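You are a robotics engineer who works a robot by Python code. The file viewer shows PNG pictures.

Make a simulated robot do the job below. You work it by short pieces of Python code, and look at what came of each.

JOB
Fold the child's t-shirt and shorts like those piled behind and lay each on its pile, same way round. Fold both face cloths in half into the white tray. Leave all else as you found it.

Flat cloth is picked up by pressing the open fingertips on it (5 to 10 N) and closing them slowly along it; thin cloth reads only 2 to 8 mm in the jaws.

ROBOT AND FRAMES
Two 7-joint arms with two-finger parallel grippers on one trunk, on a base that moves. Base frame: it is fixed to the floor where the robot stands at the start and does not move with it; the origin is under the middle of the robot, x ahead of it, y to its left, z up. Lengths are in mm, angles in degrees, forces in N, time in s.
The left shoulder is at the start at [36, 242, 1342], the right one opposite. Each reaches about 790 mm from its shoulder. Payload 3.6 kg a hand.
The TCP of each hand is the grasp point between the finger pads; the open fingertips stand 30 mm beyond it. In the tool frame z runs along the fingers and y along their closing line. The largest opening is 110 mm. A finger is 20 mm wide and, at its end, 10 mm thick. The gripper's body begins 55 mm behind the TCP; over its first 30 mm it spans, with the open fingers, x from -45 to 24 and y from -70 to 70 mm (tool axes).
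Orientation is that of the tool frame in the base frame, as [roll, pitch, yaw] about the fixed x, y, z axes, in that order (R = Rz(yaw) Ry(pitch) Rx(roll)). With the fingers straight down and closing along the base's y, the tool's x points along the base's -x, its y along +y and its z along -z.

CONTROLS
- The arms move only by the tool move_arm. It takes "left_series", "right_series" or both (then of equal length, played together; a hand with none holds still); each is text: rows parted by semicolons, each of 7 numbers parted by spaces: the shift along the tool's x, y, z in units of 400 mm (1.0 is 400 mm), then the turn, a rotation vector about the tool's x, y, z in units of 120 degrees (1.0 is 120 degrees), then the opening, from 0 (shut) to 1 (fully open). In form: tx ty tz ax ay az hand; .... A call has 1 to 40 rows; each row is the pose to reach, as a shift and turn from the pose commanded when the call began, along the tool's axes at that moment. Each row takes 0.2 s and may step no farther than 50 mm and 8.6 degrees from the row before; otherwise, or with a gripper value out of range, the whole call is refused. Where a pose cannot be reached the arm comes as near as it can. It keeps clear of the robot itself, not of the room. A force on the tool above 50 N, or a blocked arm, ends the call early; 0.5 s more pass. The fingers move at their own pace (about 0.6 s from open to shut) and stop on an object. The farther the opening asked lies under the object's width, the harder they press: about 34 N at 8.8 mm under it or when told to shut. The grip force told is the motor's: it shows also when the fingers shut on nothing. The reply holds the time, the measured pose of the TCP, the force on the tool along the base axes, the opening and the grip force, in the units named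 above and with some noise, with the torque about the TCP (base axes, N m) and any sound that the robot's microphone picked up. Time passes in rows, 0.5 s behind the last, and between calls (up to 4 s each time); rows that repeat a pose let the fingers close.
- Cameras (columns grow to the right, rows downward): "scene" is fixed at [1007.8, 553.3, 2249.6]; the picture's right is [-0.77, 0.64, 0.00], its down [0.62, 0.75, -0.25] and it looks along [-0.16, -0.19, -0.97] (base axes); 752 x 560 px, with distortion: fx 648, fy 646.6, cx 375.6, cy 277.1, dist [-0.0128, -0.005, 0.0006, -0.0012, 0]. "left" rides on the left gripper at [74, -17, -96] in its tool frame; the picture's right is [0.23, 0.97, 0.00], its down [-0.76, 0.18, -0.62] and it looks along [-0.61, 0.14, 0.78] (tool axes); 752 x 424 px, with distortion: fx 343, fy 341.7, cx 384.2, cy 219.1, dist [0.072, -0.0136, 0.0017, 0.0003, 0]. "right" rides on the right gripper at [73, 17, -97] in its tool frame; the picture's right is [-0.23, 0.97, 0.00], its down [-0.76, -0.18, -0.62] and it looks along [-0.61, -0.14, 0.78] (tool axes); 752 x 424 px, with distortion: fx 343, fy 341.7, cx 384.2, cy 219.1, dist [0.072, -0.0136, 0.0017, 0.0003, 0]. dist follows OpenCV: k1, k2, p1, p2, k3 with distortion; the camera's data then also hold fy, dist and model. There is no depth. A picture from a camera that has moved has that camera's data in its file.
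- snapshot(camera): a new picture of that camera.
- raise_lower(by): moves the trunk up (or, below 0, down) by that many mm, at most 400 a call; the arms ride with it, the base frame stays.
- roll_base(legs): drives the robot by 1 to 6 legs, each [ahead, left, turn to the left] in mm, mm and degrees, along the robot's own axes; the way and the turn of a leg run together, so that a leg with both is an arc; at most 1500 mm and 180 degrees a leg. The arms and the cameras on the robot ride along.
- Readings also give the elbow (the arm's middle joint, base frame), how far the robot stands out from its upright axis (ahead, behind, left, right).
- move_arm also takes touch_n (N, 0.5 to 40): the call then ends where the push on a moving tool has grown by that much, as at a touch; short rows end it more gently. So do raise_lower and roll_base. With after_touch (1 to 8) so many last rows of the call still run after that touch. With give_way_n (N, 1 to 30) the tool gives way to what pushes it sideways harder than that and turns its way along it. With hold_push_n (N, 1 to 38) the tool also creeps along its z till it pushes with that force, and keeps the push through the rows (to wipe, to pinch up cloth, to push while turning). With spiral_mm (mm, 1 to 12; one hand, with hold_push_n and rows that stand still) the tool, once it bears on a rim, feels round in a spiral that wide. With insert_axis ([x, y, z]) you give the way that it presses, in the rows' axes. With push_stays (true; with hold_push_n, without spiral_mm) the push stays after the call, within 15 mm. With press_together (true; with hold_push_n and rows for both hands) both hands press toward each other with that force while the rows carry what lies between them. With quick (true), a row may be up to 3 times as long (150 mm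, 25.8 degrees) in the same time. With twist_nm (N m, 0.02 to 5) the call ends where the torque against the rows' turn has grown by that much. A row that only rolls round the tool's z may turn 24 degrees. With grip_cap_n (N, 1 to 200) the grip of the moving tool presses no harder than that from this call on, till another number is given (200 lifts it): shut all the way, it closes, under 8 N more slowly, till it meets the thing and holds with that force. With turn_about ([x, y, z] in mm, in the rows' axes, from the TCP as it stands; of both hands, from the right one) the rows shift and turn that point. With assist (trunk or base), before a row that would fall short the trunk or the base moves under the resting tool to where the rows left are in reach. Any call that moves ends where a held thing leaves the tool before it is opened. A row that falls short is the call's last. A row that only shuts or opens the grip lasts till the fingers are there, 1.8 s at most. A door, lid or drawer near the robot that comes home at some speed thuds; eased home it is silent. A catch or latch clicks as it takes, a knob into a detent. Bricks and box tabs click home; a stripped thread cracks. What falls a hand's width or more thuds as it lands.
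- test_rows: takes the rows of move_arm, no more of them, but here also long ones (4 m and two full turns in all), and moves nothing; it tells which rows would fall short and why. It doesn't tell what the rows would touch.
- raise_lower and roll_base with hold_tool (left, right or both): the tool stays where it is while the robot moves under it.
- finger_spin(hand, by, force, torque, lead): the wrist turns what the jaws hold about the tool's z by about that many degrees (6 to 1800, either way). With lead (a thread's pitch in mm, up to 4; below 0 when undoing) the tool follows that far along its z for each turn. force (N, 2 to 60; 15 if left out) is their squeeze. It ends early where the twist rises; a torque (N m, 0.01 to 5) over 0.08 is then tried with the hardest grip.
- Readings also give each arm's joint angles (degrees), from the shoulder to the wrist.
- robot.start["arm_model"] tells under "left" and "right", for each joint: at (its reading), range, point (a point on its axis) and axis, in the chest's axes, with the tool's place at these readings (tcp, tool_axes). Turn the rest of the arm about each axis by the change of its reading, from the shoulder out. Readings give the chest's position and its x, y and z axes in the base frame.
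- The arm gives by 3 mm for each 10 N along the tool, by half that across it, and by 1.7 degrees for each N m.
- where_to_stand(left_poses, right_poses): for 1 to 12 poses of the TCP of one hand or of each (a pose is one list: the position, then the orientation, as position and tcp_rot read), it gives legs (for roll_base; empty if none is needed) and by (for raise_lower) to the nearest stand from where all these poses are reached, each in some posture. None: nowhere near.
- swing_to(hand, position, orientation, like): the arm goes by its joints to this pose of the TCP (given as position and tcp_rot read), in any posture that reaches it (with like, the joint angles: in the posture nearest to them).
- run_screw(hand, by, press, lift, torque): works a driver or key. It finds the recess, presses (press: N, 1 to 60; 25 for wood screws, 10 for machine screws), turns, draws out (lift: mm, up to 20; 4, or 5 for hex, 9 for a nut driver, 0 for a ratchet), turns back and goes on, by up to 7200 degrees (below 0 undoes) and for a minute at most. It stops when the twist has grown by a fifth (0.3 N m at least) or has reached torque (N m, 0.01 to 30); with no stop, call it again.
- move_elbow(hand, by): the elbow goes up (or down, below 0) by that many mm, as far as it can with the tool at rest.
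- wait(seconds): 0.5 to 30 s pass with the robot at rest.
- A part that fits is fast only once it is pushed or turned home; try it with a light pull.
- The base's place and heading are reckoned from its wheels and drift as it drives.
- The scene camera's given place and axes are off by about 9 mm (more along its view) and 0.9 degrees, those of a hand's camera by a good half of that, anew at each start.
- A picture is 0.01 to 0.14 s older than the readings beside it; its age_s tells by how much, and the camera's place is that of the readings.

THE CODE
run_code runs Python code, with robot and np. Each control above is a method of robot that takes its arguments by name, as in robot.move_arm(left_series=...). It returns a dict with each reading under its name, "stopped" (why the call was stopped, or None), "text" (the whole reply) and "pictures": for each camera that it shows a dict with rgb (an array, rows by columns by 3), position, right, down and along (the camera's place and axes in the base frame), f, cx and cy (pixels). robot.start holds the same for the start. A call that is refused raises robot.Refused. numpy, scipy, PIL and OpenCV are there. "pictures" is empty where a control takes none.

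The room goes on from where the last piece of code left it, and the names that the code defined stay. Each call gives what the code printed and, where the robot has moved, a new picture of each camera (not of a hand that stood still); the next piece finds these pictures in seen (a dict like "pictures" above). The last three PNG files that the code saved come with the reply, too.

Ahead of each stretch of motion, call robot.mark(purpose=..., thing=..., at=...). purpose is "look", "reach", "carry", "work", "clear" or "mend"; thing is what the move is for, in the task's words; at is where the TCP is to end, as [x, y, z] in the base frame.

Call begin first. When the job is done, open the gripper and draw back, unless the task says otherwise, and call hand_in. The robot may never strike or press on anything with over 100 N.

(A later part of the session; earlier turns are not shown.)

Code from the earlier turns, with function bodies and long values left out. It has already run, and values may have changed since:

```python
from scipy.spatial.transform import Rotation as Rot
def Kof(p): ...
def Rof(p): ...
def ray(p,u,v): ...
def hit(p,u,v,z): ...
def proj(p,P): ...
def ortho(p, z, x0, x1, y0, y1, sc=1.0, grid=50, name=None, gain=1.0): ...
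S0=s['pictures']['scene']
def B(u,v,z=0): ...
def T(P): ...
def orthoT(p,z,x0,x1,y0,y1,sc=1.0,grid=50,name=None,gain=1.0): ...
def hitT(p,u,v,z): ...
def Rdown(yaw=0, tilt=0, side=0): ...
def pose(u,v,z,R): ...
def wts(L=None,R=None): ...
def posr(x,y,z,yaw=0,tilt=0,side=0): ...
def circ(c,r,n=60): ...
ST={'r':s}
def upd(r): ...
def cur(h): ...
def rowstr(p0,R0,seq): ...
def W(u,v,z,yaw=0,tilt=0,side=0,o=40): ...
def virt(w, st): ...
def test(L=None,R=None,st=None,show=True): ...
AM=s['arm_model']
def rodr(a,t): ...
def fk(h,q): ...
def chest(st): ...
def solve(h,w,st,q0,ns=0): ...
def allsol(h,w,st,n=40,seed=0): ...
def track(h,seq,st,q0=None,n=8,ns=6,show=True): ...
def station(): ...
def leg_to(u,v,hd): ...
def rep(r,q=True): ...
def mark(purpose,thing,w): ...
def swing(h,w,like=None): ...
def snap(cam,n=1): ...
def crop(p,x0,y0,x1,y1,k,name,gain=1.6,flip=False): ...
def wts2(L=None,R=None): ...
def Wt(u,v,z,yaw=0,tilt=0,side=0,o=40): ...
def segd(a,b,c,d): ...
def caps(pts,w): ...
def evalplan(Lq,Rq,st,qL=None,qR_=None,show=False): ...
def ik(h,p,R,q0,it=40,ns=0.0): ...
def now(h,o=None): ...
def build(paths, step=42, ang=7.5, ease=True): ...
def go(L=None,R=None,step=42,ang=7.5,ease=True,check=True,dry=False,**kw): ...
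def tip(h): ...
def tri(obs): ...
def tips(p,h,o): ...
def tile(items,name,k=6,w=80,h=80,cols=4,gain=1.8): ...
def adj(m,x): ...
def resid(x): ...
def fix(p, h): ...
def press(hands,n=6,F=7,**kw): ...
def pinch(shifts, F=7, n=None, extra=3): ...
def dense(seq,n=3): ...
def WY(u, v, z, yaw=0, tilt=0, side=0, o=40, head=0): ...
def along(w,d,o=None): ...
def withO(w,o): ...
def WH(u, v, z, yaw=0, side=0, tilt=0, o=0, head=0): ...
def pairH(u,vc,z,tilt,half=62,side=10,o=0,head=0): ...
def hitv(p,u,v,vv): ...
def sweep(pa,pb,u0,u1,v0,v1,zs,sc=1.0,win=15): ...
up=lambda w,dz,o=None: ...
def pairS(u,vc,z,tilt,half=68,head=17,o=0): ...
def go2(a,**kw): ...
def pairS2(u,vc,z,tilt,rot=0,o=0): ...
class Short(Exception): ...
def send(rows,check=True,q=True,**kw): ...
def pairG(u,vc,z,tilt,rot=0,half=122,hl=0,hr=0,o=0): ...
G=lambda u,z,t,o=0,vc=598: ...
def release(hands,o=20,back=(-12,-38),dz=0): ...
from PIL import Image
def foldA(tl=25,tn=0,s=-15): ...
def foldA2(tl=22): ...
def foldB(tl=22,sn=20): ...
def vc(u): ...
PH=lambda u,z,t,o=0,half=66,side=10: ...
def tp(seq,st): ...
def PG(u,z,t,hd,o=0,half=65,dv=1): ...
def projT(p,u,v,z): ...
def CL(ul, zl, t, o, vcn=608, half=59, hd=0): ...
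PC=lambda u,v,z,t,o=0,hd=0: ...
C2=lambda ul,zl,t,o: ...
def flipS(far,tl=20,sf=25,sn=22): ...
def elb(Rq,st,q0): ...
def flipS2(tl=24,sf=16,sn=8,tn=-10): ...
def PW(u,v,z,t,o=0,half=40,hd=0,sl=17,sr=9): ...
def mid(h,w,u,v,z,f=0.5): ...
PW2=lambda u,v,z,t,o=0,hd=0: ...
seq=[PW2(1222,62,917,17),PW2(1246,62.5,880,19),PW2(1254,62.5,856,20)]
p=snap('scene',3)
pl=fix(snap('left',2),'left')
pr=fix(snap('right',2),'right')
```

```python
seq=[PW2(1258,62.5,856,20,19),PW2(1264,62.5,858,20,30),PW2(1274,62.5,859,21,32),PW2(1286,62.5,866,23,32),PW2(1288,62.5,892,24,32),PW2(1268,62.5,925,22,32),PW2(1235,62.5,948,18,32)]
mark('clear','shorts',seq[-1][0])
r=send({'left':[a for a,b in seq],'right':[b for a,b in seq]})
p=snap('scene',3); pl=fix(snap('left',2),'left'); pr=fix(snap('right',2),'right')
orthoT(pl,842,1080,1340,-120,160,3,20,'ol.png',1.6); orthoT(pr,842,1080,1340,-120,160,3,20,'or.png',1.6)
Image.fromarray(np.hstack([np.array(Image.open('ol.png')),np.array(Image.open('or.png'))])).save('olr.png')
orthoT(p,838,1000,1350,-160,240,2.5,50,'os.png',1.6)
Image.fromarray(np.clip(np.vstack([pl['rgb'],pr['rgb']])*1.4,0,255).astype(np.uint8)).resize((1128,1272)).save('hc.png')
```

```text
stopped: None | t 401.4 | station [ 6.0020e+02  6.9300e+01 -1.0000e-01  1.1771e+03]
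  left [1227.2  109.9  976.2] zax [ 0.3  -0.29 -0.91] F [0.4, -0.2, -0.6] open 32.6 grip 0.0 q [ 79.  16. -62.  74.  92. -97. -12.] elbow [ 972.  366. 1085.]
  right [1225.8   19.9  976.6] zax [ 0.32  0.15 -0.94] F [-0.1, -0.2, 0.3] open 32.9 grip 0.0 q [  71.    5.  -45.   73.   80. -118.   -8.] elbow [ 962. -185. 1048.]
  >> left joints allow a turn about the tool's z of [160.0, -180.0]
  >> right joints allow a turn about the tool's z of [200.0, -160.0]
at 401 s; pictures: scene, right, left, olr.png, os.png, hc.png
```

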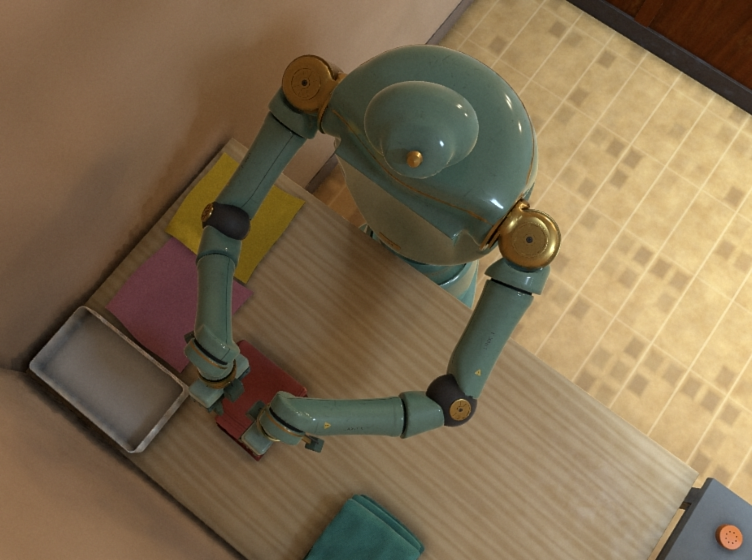

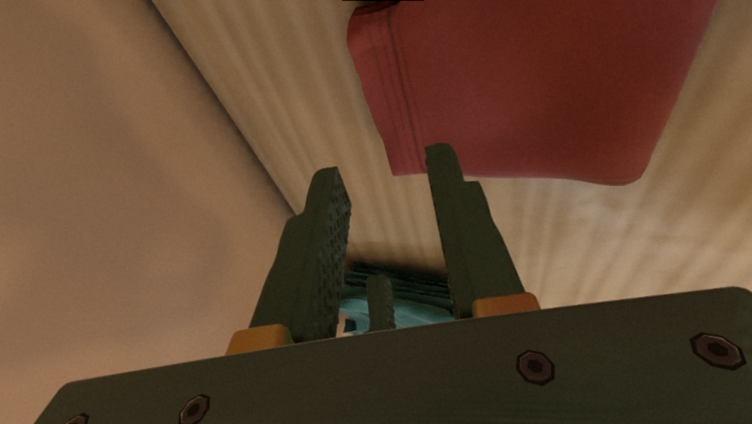

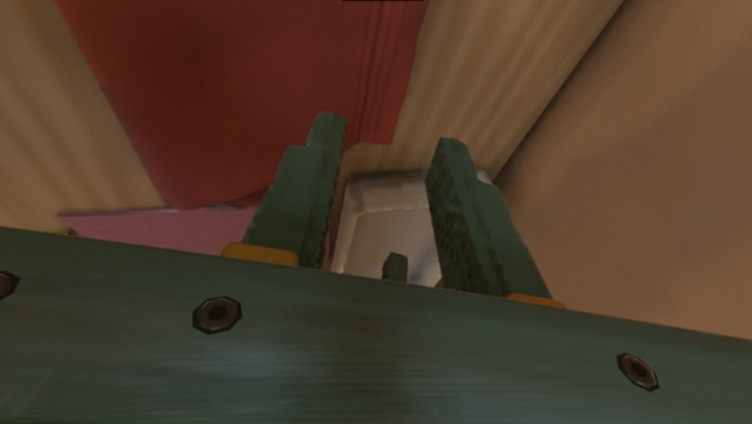

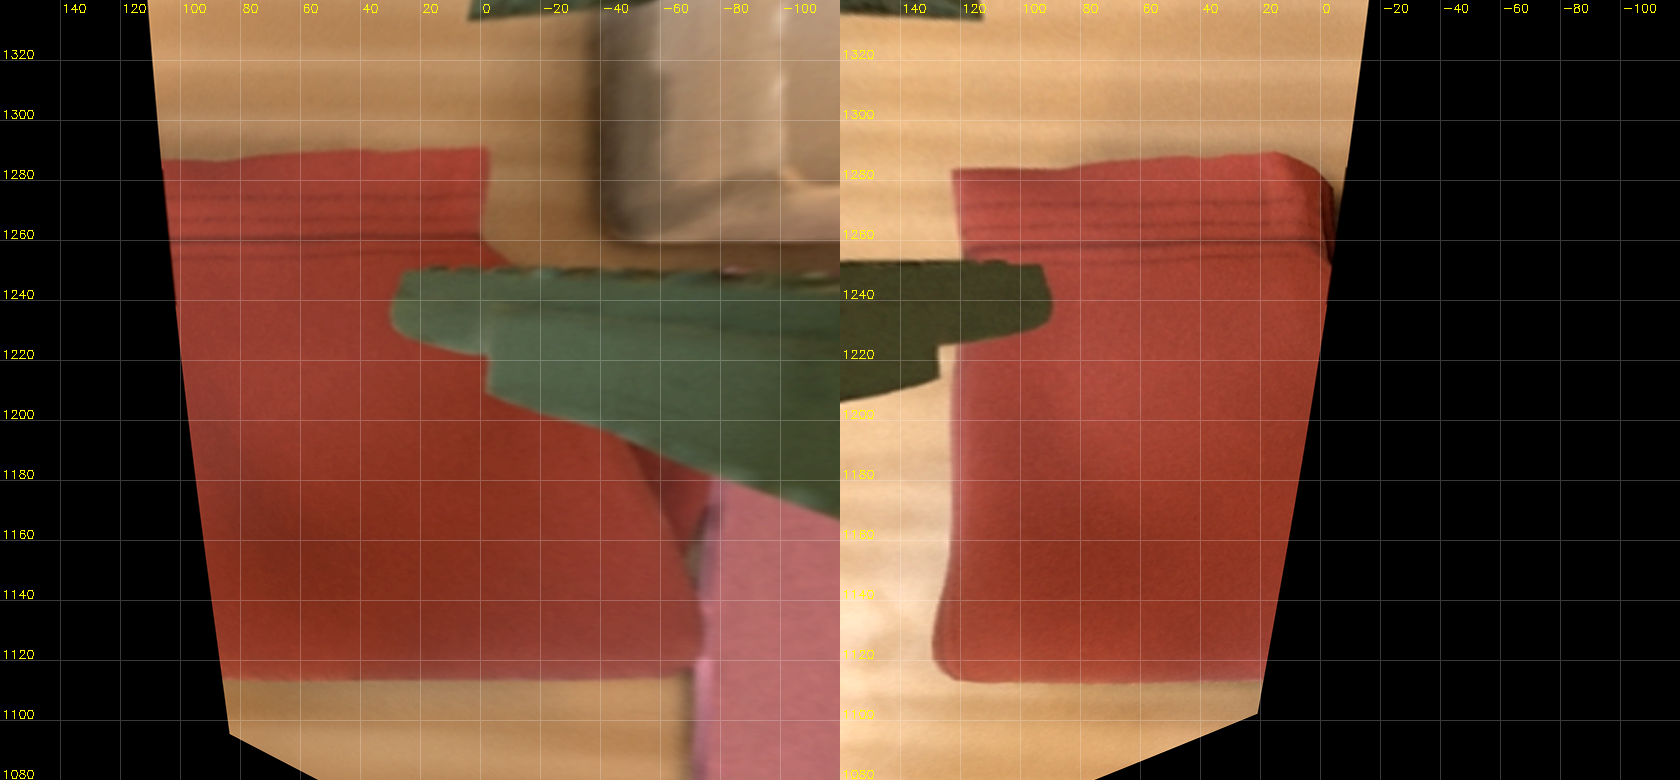

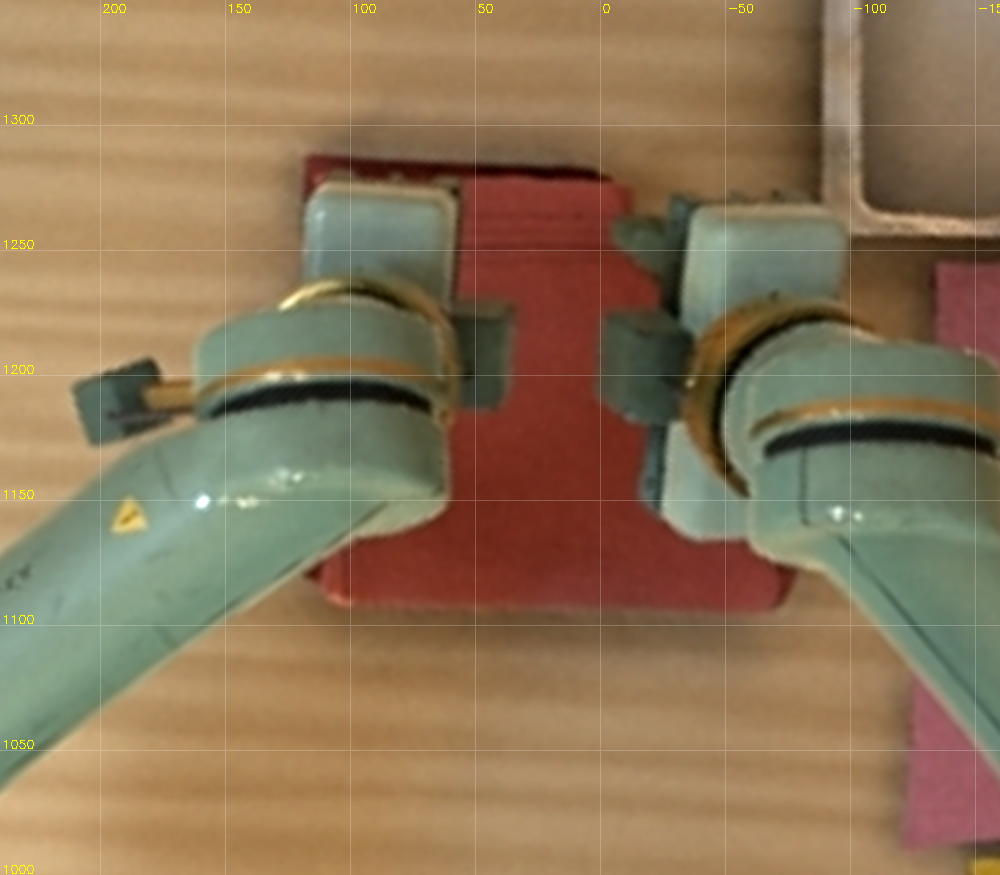

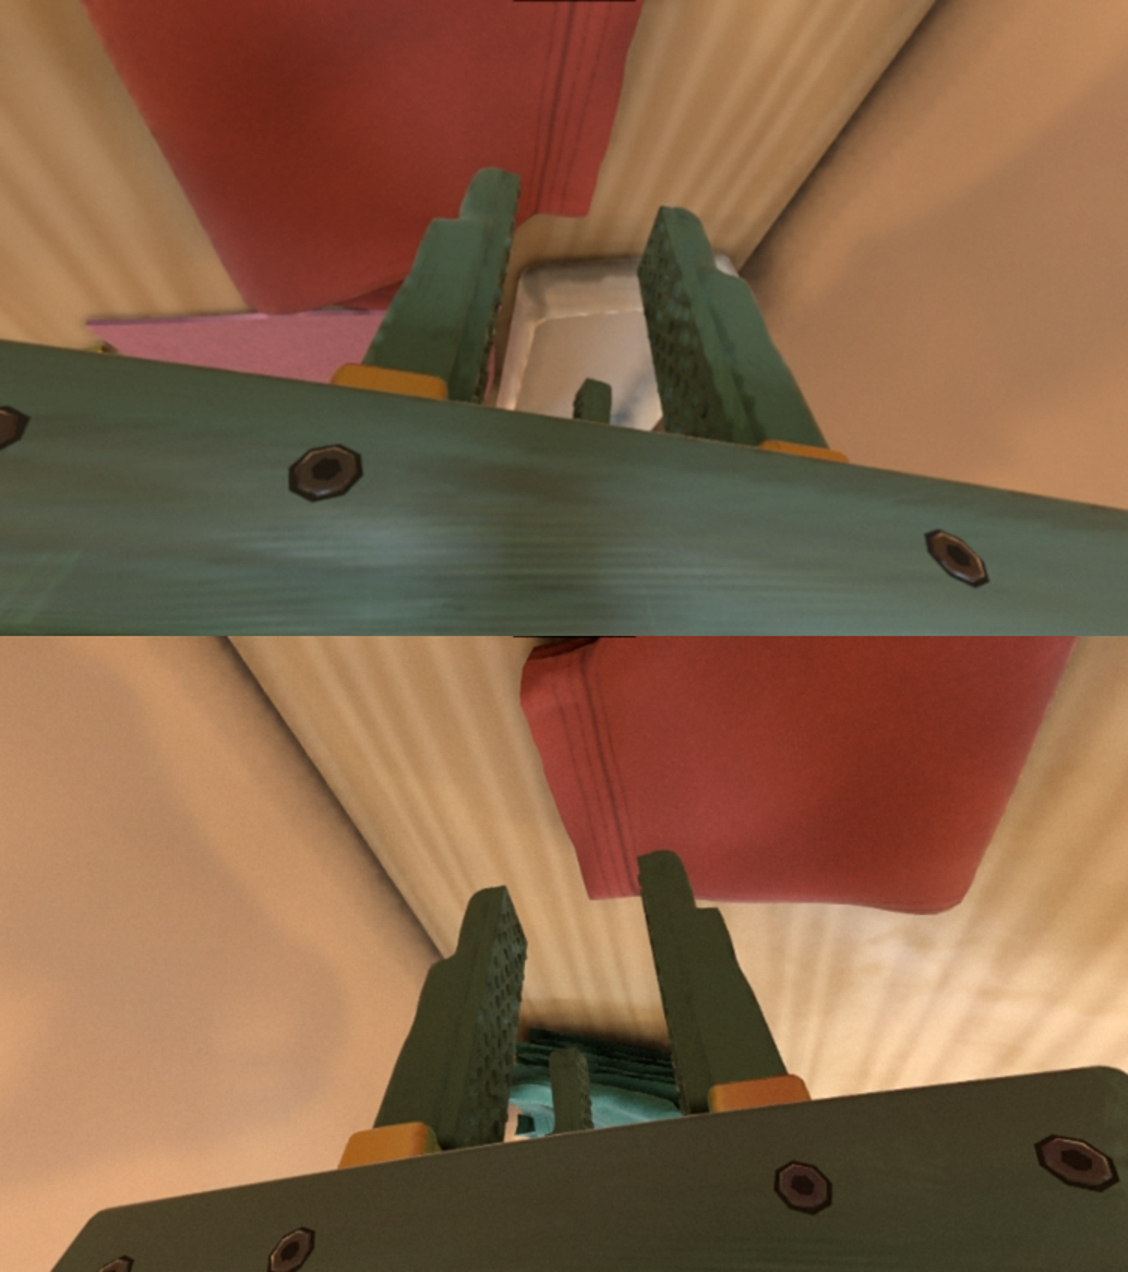

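```python
S=snap('scene',6)
crop(S,0,0,752,560,2,'/tmp/s.png',1.1)
orthoT(S,803,700,1480,-480,200,1.6,50,'/tmp/o.png',1.1)
print(ST['r']['left_joint angles'],ST['r']['right_joint angles'])
print({k:ST['r'][k] for k in ST['r'] if k not in('text','pictures')})
```

```text
[79.4, 15.7, -61.7, 74.4, 91.8, -97.3, -12.3] [71.4, 5.3, -45.0, 72.8, 79.9, -118.3, -7.9]
{'stopped': None, 'clock': 401.4, 'left_position': [1164.9, 401.5, 976.2], 'left_tcp_rot': [161.2, 16.0, 98.6], 'left_force': [0.4, -0.2, -0.6], 'left_moment': [-0.02, 0.02, 0.02], 'left_opening': 32.6, 'left_finger_force': 0.0, 'left_joint angles': [79.4, 15.7, -61.7, 74.4, 91.8, -97.3, -12.3], 'left_elbow': [856.0, 589.1, 1085.1], 'right_position': [1185.1, 313.8, 976.6], 'right_tcp_rot': [-161.0, 8.4, -73.3], 'right_force': [-0.1, -0.2, 0.3], 'right_moment': [0.01, 0.01, 0.01], 'right_opening': 32.9, 'right_finger_force': 0.0, 'right_joint angles': [71.4, 5.3, -45.0, 72.8, 79.9, -118.3, -7.9], 'right_elbow': [978.0, 51.1, 1047.9], "left joints allow a turn about the tool's z of": [160.0, -180.0], "right joints allow a turn about the tool's z of": [200.0, -160.0], 'trunk travel left (down, up)': [-291.0, 472.0], 'robot x, y, heading': [566.0, 211.5, 13.8], 'stands out': [670.0, 300.0, 380.0, 320.0], 'chest position': [621.9, 222.1, 1177.1], 'chest axes': [[0.9601, 0.2314, -0.1568], [-0.2343, 0.9722, 0.0], [0.1524, 0.0368, 0.9876]]}
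at 401 s; pictures: s.png, o.png
```

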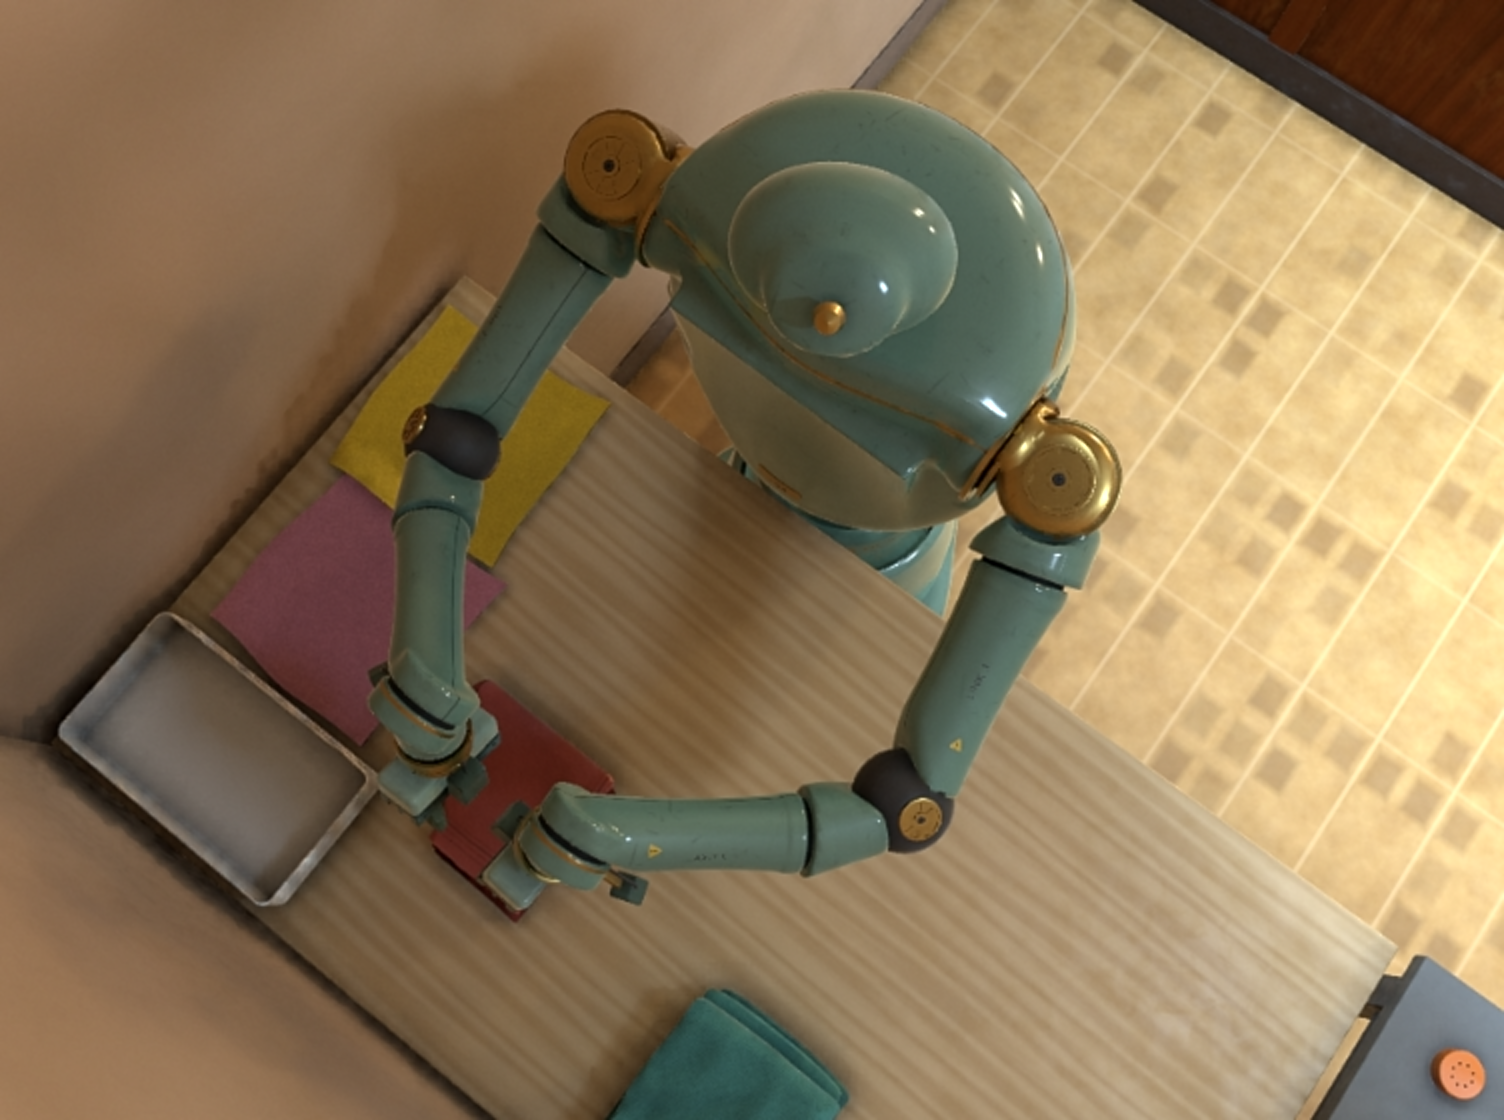

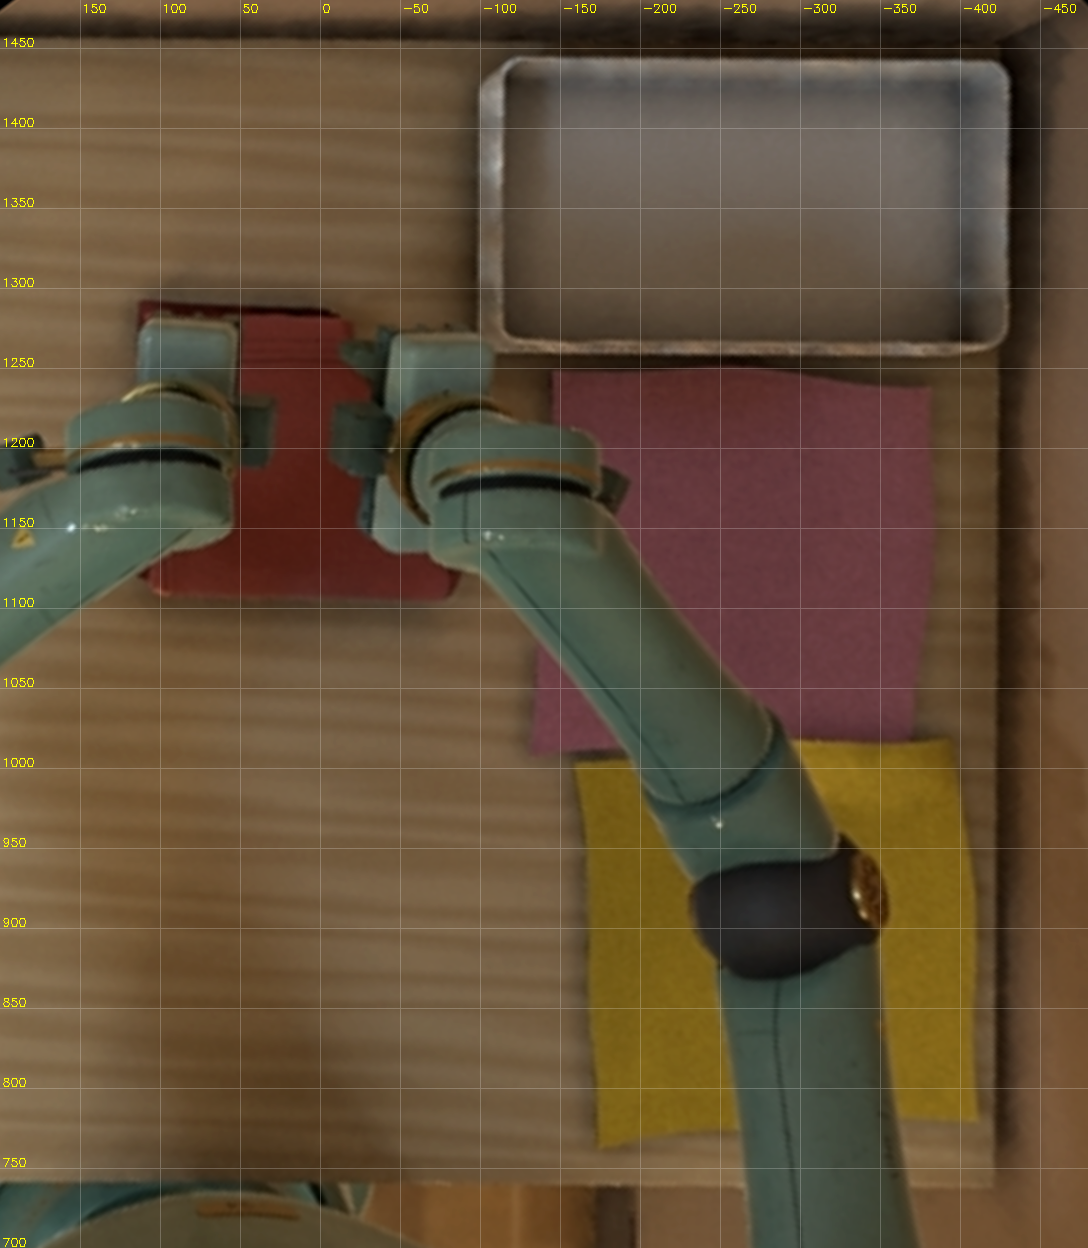

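```python
orthoT(S0,803,700,1480,-480,200,1.6,50,'/tmp/o.png',1.1)
PR=fix(snap('right',4),'right'); PL=fix(snap('left',4),'left')
crop(PR,0,0,752,424,2,'/tmp/r.png',1.3)
crop(PL,0,0,752,424,2,'/tmp/l.png',1.3)
print(AM['left']['lim'],AM['right']['lim'])
```

```text
[[ -66.  170.]
 [ -23.  147.]
 [-147.  147.]
 [   2.  144.]
 [-164.  164.]
 [-164.  164.]
 [-172.  172.]] [[ -66.  170.]
 [ -23.  147.]
 [-147.  147.]
 [   2.  144.]
 [-164.  164.]
 [-164.  164.]
 [-172.  172.]]
at 401 s; pictures: o.png, r.png, l.png
```

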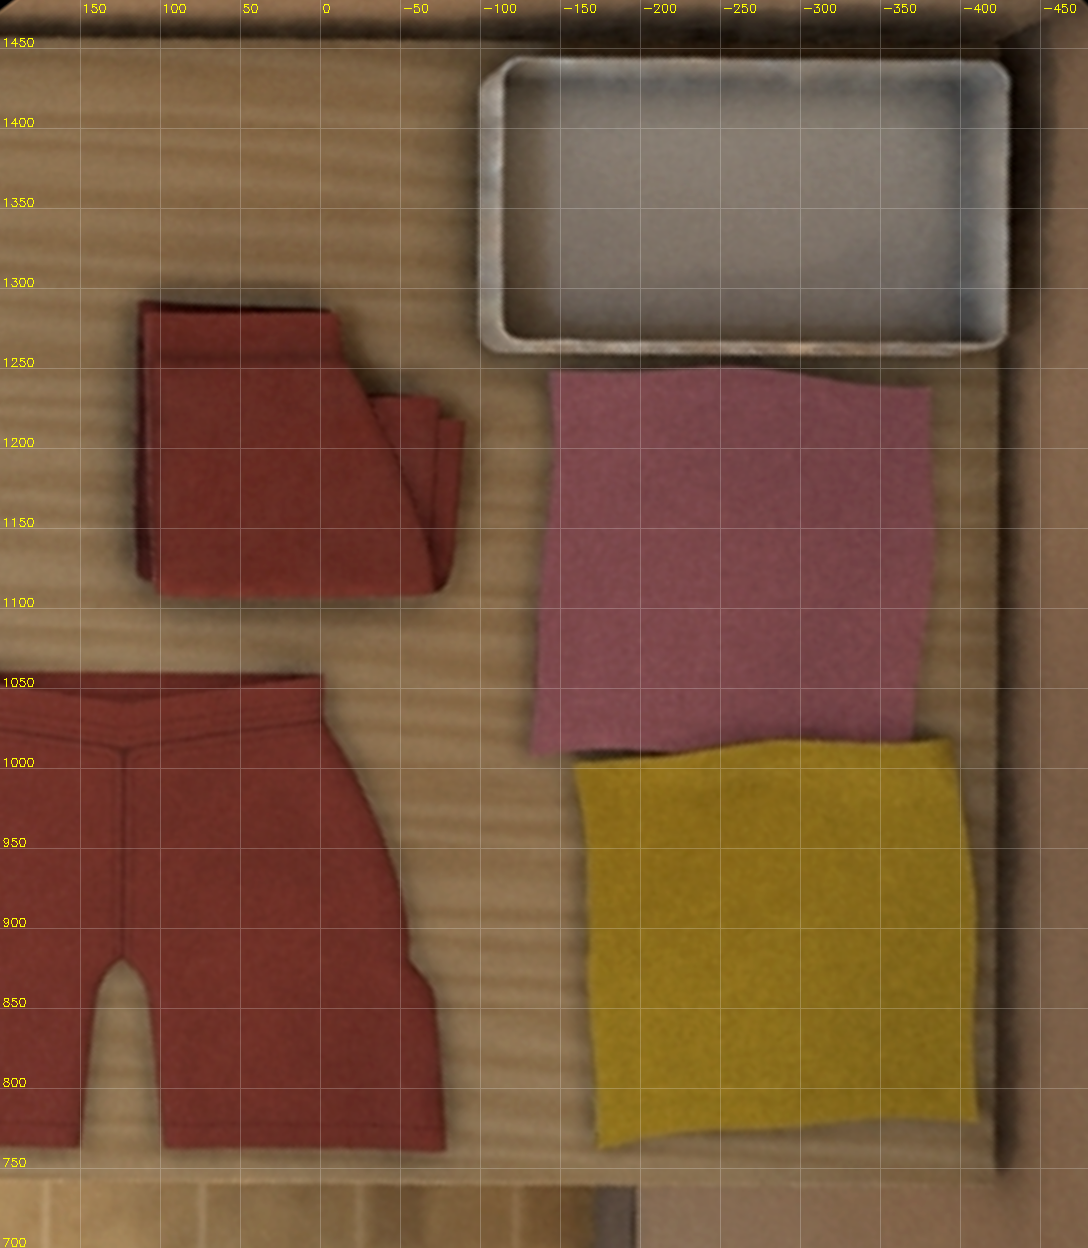

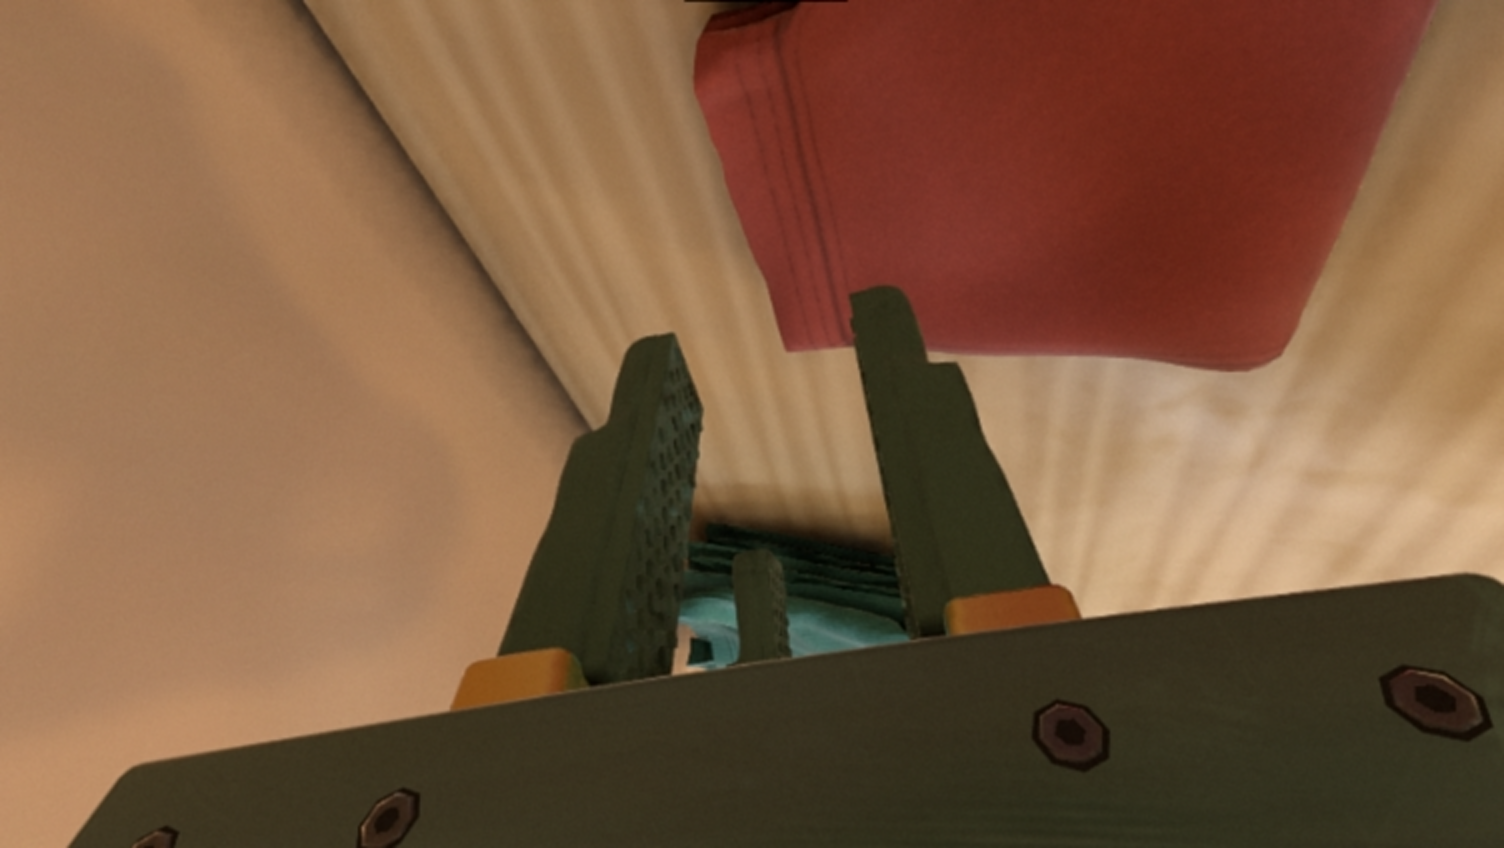

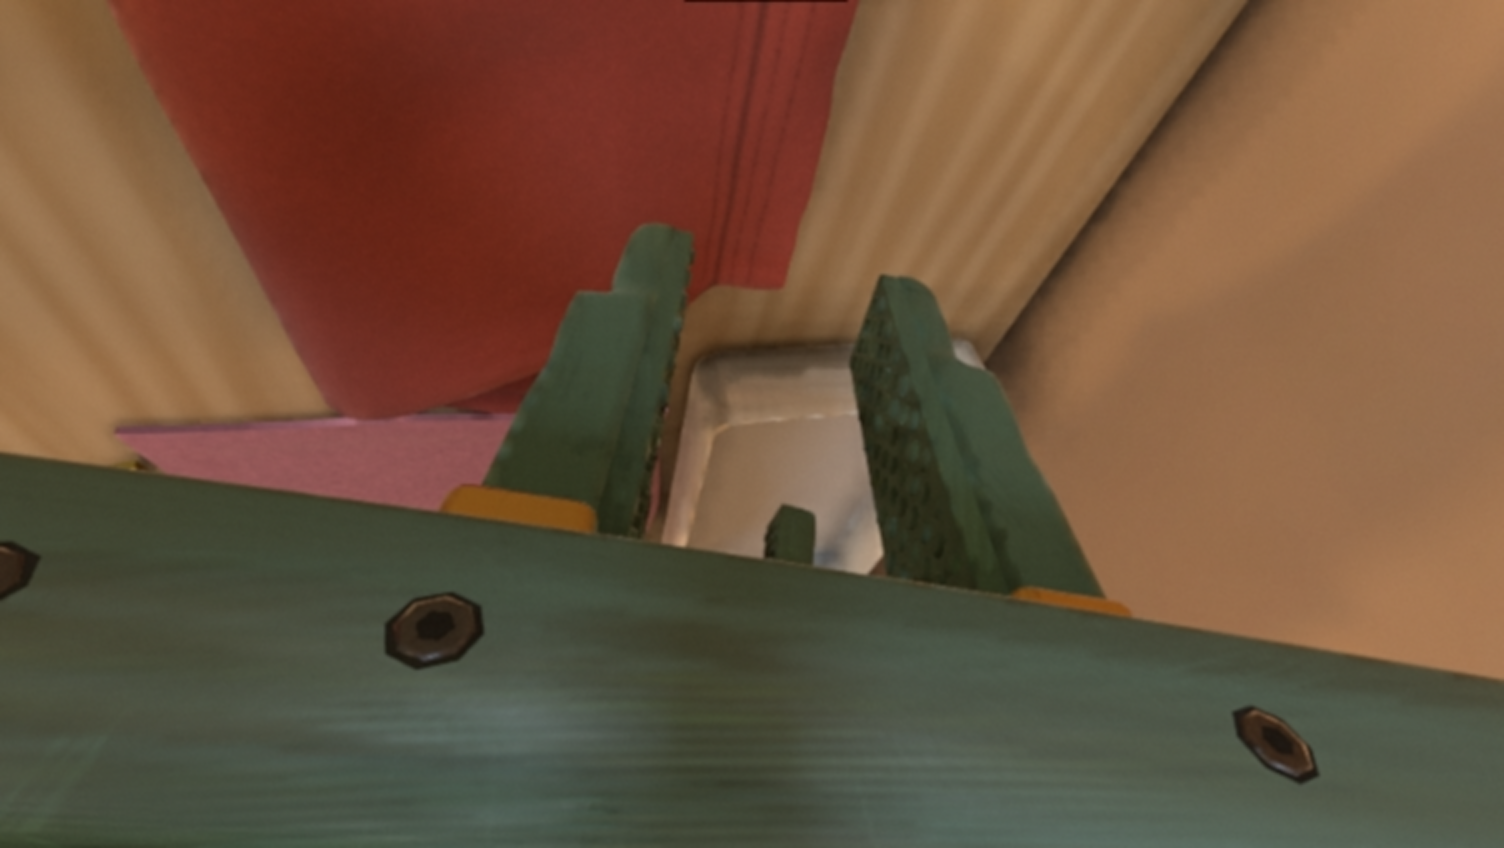

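```python
crop(S0,0,0,752,560,2,'/tmp/s.png',1.1)
orthoT(S,850,1230,1480,-450,-50,3,20,'/tmp/o.png',1.3)
crop(PL,300,140,560,320,5,'/tmp/l.png',1.3)
for h in('left','right'):
    P=AM[h]['P']; print(h,np.round(P,1),AM[h]['tcp'],np.linalg.norm(P[3]-P[1]),np.linalg.norm(P[5]-P[3]),np.linalg.norm(np.array(AM[h]['tcp'])-P[5]))
print({k:robot.start[k] for k in robot.start if k not in('text','pictures','arm_model')})
```

```text
left [[ 1.950e+01  1.735e+02  3.000e-01]
 [ 1.950e+01  2.415e+02  3.000e-01]
 [ 5.930e+01  3.174e+02 -3.730e+01]
 [ 1.772e+02  4.799e+02 -1.281e+02]
 [ 2.485e+02  4.146e+02 -1.299e+02]
 [ 3.500e+02  2.485e+02 -1.086e+02]
 [ 3.527e+02  2.482e+02 -1.635e+02]] [359.1, 247.6, -298.4] 313.3534904863834 289.4582007820818 190.02015682553258
right [[ 1.950e+01 -1.739e+02  2.000e-01]
 [ 1.950e+01 -2.419e+02  2.000e-01]
 [ 4.590e+01 -2.322e+02 -8.910e+01]
 [ 1.315e+02 -1.955e+02 -2.887e+02]
 [ 2.156e+02 -1.479e+02 -2.874e+02]
 [ 3.759e+02 -5.370e+01 -2.257e+02]
 [ 3.782e+02 -5.370e+01 -2.806e+02]] [383.7, -53.7, -415.5] 313.3052345556965 289.49542310717106 189.96020635912146
{'stopped': None, 'clock': 0.0, 'left_position': [362.2, 247.9, 1028.5], 'left_tcp_rot': [-179.7, 0.1, -173.4], 'left_force': [0.0, 0.0, 0.0], 'left_moment': [0.0, 0.0, 0.0], 'left_opening': 110.0, 'left_finger_force': 0.1, 'left_joint angles': [46.7, 54.2, -59.6, 120.7, 102.7, -116.1, 103.7], 'left_elbow': [188.0, 480.1, 1207.0], 'right_position': [381.7, -53.5, 910.4], 'right_tcp_rot': [180.0, -0.2, -173.0], 'right_force': [0.0, 0.0, 0.0], 'right_moment': [0.0, 0.0, 0.0], 'right_opening': 110.0, 'right_finger_force': 0.1, 'right_joint angles': [16.4, -5.9, -29.0, 91.1, 131.4, 135.1, 152.6], 'right_elbow': [135.2, -195.2, 1049.0], 'trunk travel left (down, up)': [-457.0, 307.0], 'robot x,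 y, heading': [-0.4, 2.9, 0.1], 'stands out': [430.0, 310.0, 560.0, 300.0], 'chest position': [16.5, 0.0, 1342.8], 'chest axes': [[0.999, 0.0, -0.0443], [0.0, 1.0, -0.0001], [0.0443, 0.0001, 0.999]]}
at 401 s; pictures: s.png, o.png, l.png
```

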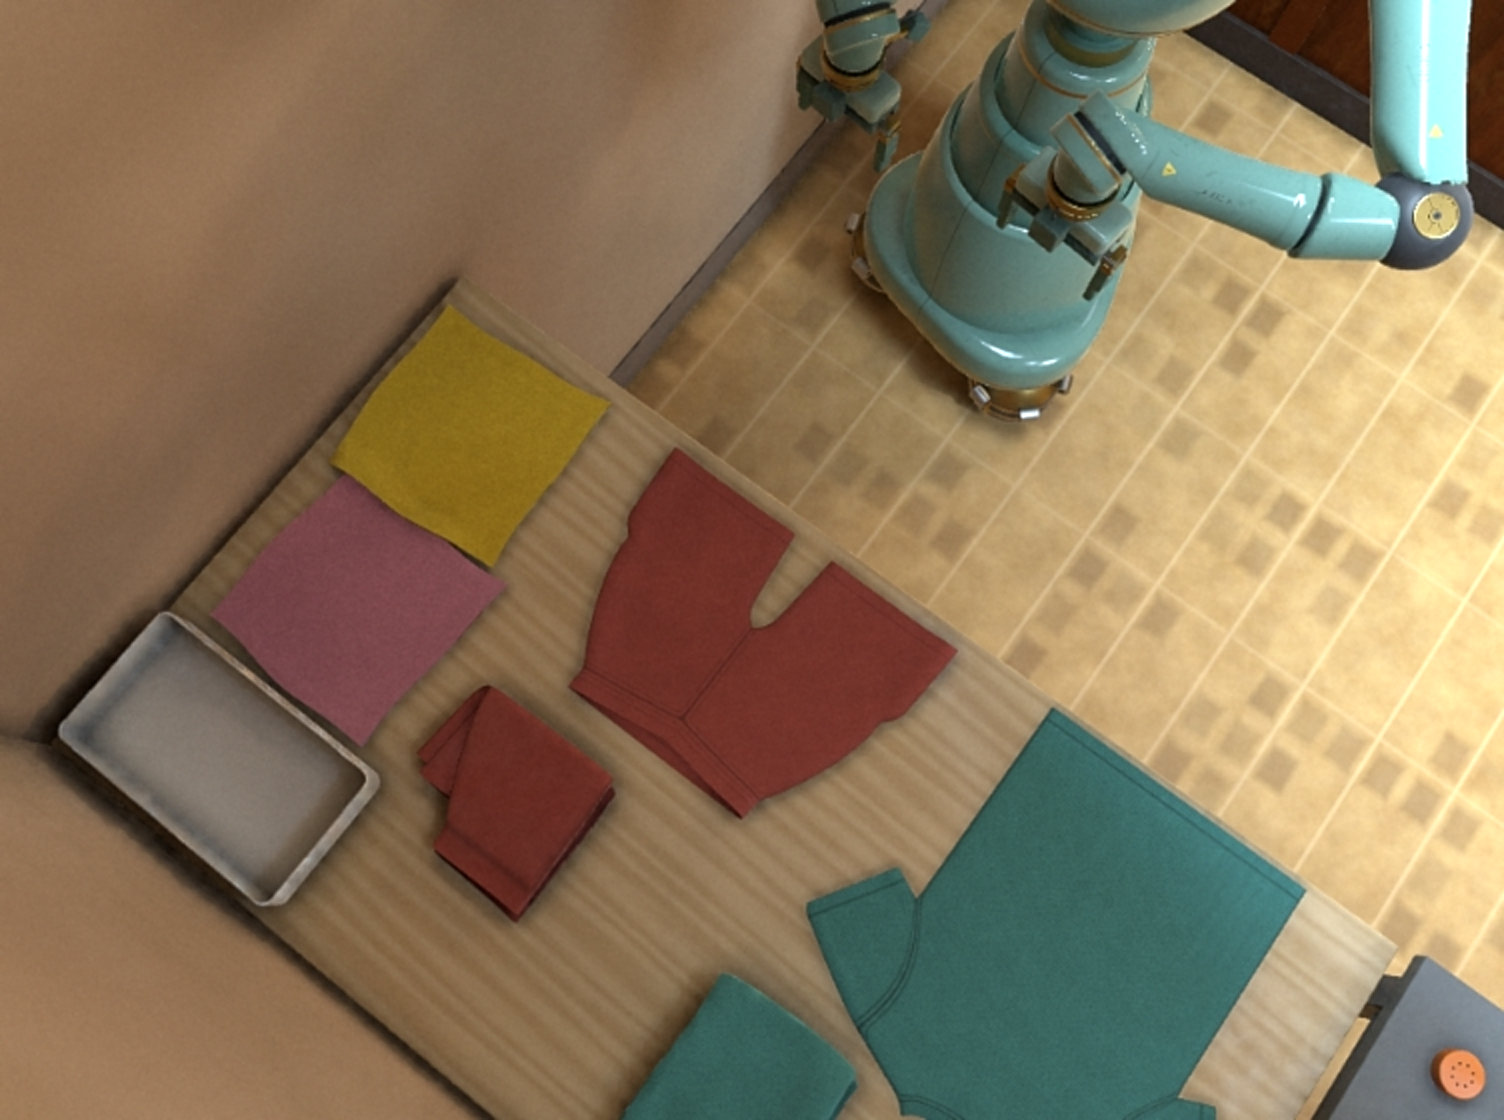

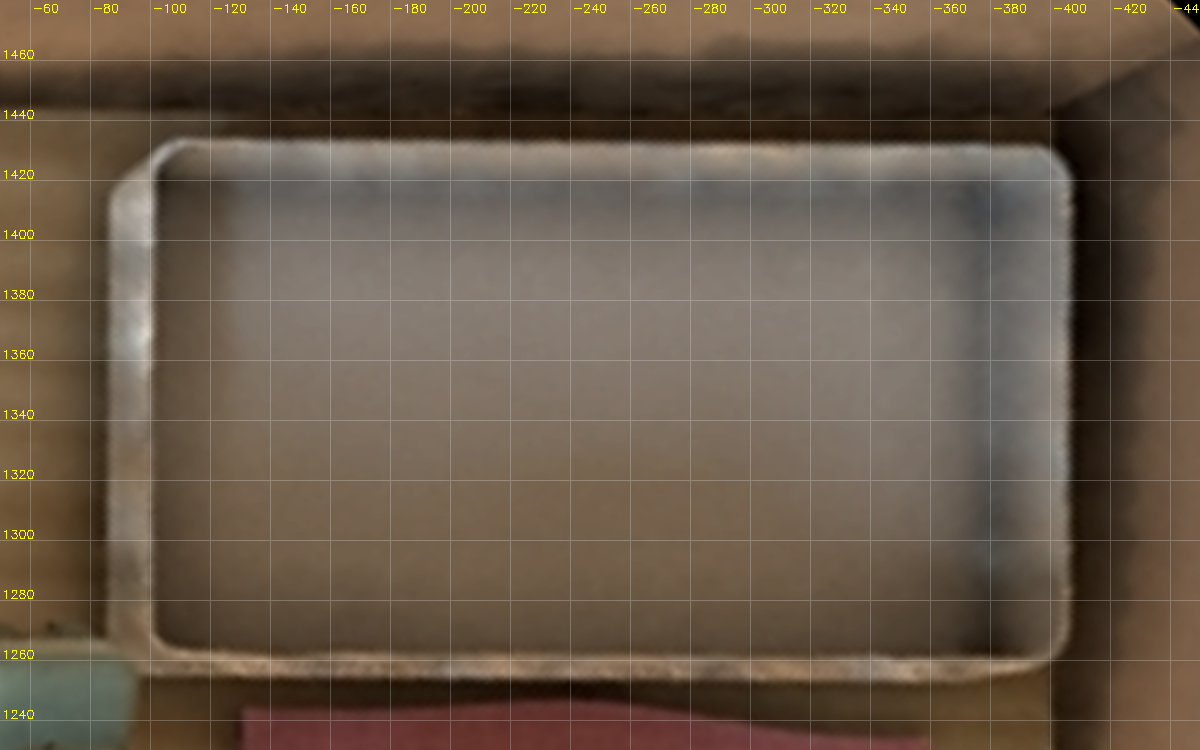

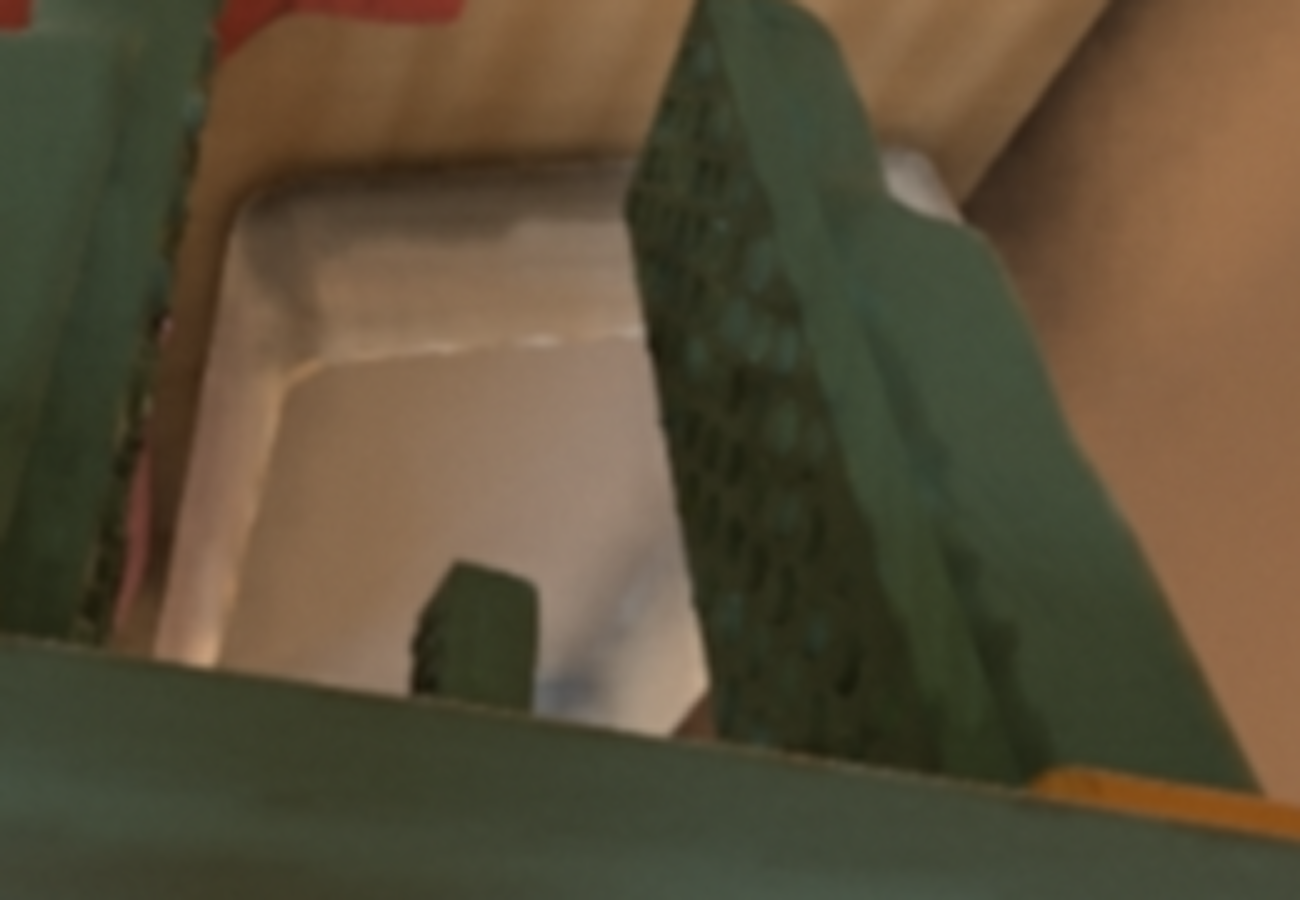

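```python
def onv(p,x,y,v):
    d=T(ray(p,x,y)); o=T(p['position']); return np.round(o+d*(v-o[1])/d[1],1)
def onu(p,x,y,u):
    d=T(ray(p,x,y)); o=T(p['position']); return np.round(o+d*(u-o[0])/d[0],1)
print('floor outer left',hitT(PL,300+450/5,140+167/5,800),hitT(PL,300+235/5,140+230/5,800),hitT(PL,300+170/5,140+580/5,800))
print('rim left',onv(PL,300+450/5,140+348/5,-92),'rim near',onu(PL,300+240/5,140+550/5,1271), onv(PL,300+285/5,140+385/5,-96))
print('wall foot',hitT(PL,300+1050/5,140+75/5,800))
def chest(st):
    pit=np.interp(st[3],[1077,1177,1342.8],[12.9,9.02,2.54]); off=np.interp(st[3],[1077,1177,1342.8],[81,56.9,16.5])
    Rz=Rot.from_euler('z',13.9+st[2],degrees=True)
    return B(st[0],st[1],st[3])+Rz.apply([off,0,0]),(Rz*Rot.from_euler('y',pit,degrees=True)).as_matrix()
st0=station()
for h in('left','right'):
    q,e,pts=solve(h,now(h),st0,ST['r'][h+'_joint angles']); print(h,np.round(q),round(e,1),np.round(T(pts[[1,3,5]])),np.round(T(ST['r'][h+'_elbow'])))
def FC(u,v,z,t,o=0,half=70,hd=0,sl=20,sr=22):
    d=Rot.from_euler('z',hd,degrees=True).apply([0,half,0])
    return WH(u+d[0],v+d[1],z,-90,-sl,t,o,hd),WH(u-d[0],v-d[1],z,90,-sr,t,o,hd)
def reach(h,w,st):
    c,Rc=chest(st); s=c+Rc@AM[h]['P'][1]; wr=w[0]-w[1].apply([0,0,190]); return round(float(np.linalg.norm(wr-s)))
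for st in [(650,60,-20,1177),(650,40,-15,1177),(640,20,-10,1177),(630,-20,-8,1177),(630,-60,-5,1177),(620,-60,-5,1130)]:
    out=[]
    for p in [FC(1385,-238,925,40),FC(1305,-238,835,30),FC(1137,-251,803,0),FC(900,-279,803,0,sl=28,sr=30)]:
        out.append((reach('left',p[0],st),reach('right',p[1],st)))
    print(st,out)
```

```text
floor outer left [1322.29725181  -90.38427834  800.        ] [1275.2996838  -108.54795633  800.        ] [1276.74246701 -278.48234684  800.        ]
rim left [1310.   -92.   847.8] rim near [1271.  -152.7  857.8] [1274.4  -96.   850.7]
wall foot [1468.86904301  -68.30904536  800.        ]
left [ 80.  15. -62.  74.  92. -97. -13.] 0.0 [[ 677.  311. 1174.]
 [ 972.  366. 1085.]
 [1171.  165. 1149.]] [ 972.  366. 1085.]
right [  71.    6.  -45.   73.   80. -119.   -8.] 0.0 [[ 676. -173. 1174.]
 [ 962. -185. 1047.]
 [1165.   -9. 1154.]] [ 962. -185. 1048.]
(650, 60, -20, 1177) [(578, 623), (556, 588), (522, 527), (418, 321)]
(650, 40, -15, 1177) [(588, 600), (564, 566), (528, 505), (416, 301)]
(640, 20, -10, 1177) [(606, 588), (581, 554), (542, 493), (418, 290)]
(630, -20, -8, 1177) [(602, 591), (575, 557), (533, 495), (395, 293)]
(630, -60, -5, 1177) [(596, 582), (568, 549), (523, 487), (373, 289)]
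(620, -60, -5, 1130) [(589, 576), (554, 536), (508, 472), (352, 261)]
at 401 s; pictures: none, as the robot has not moved
```

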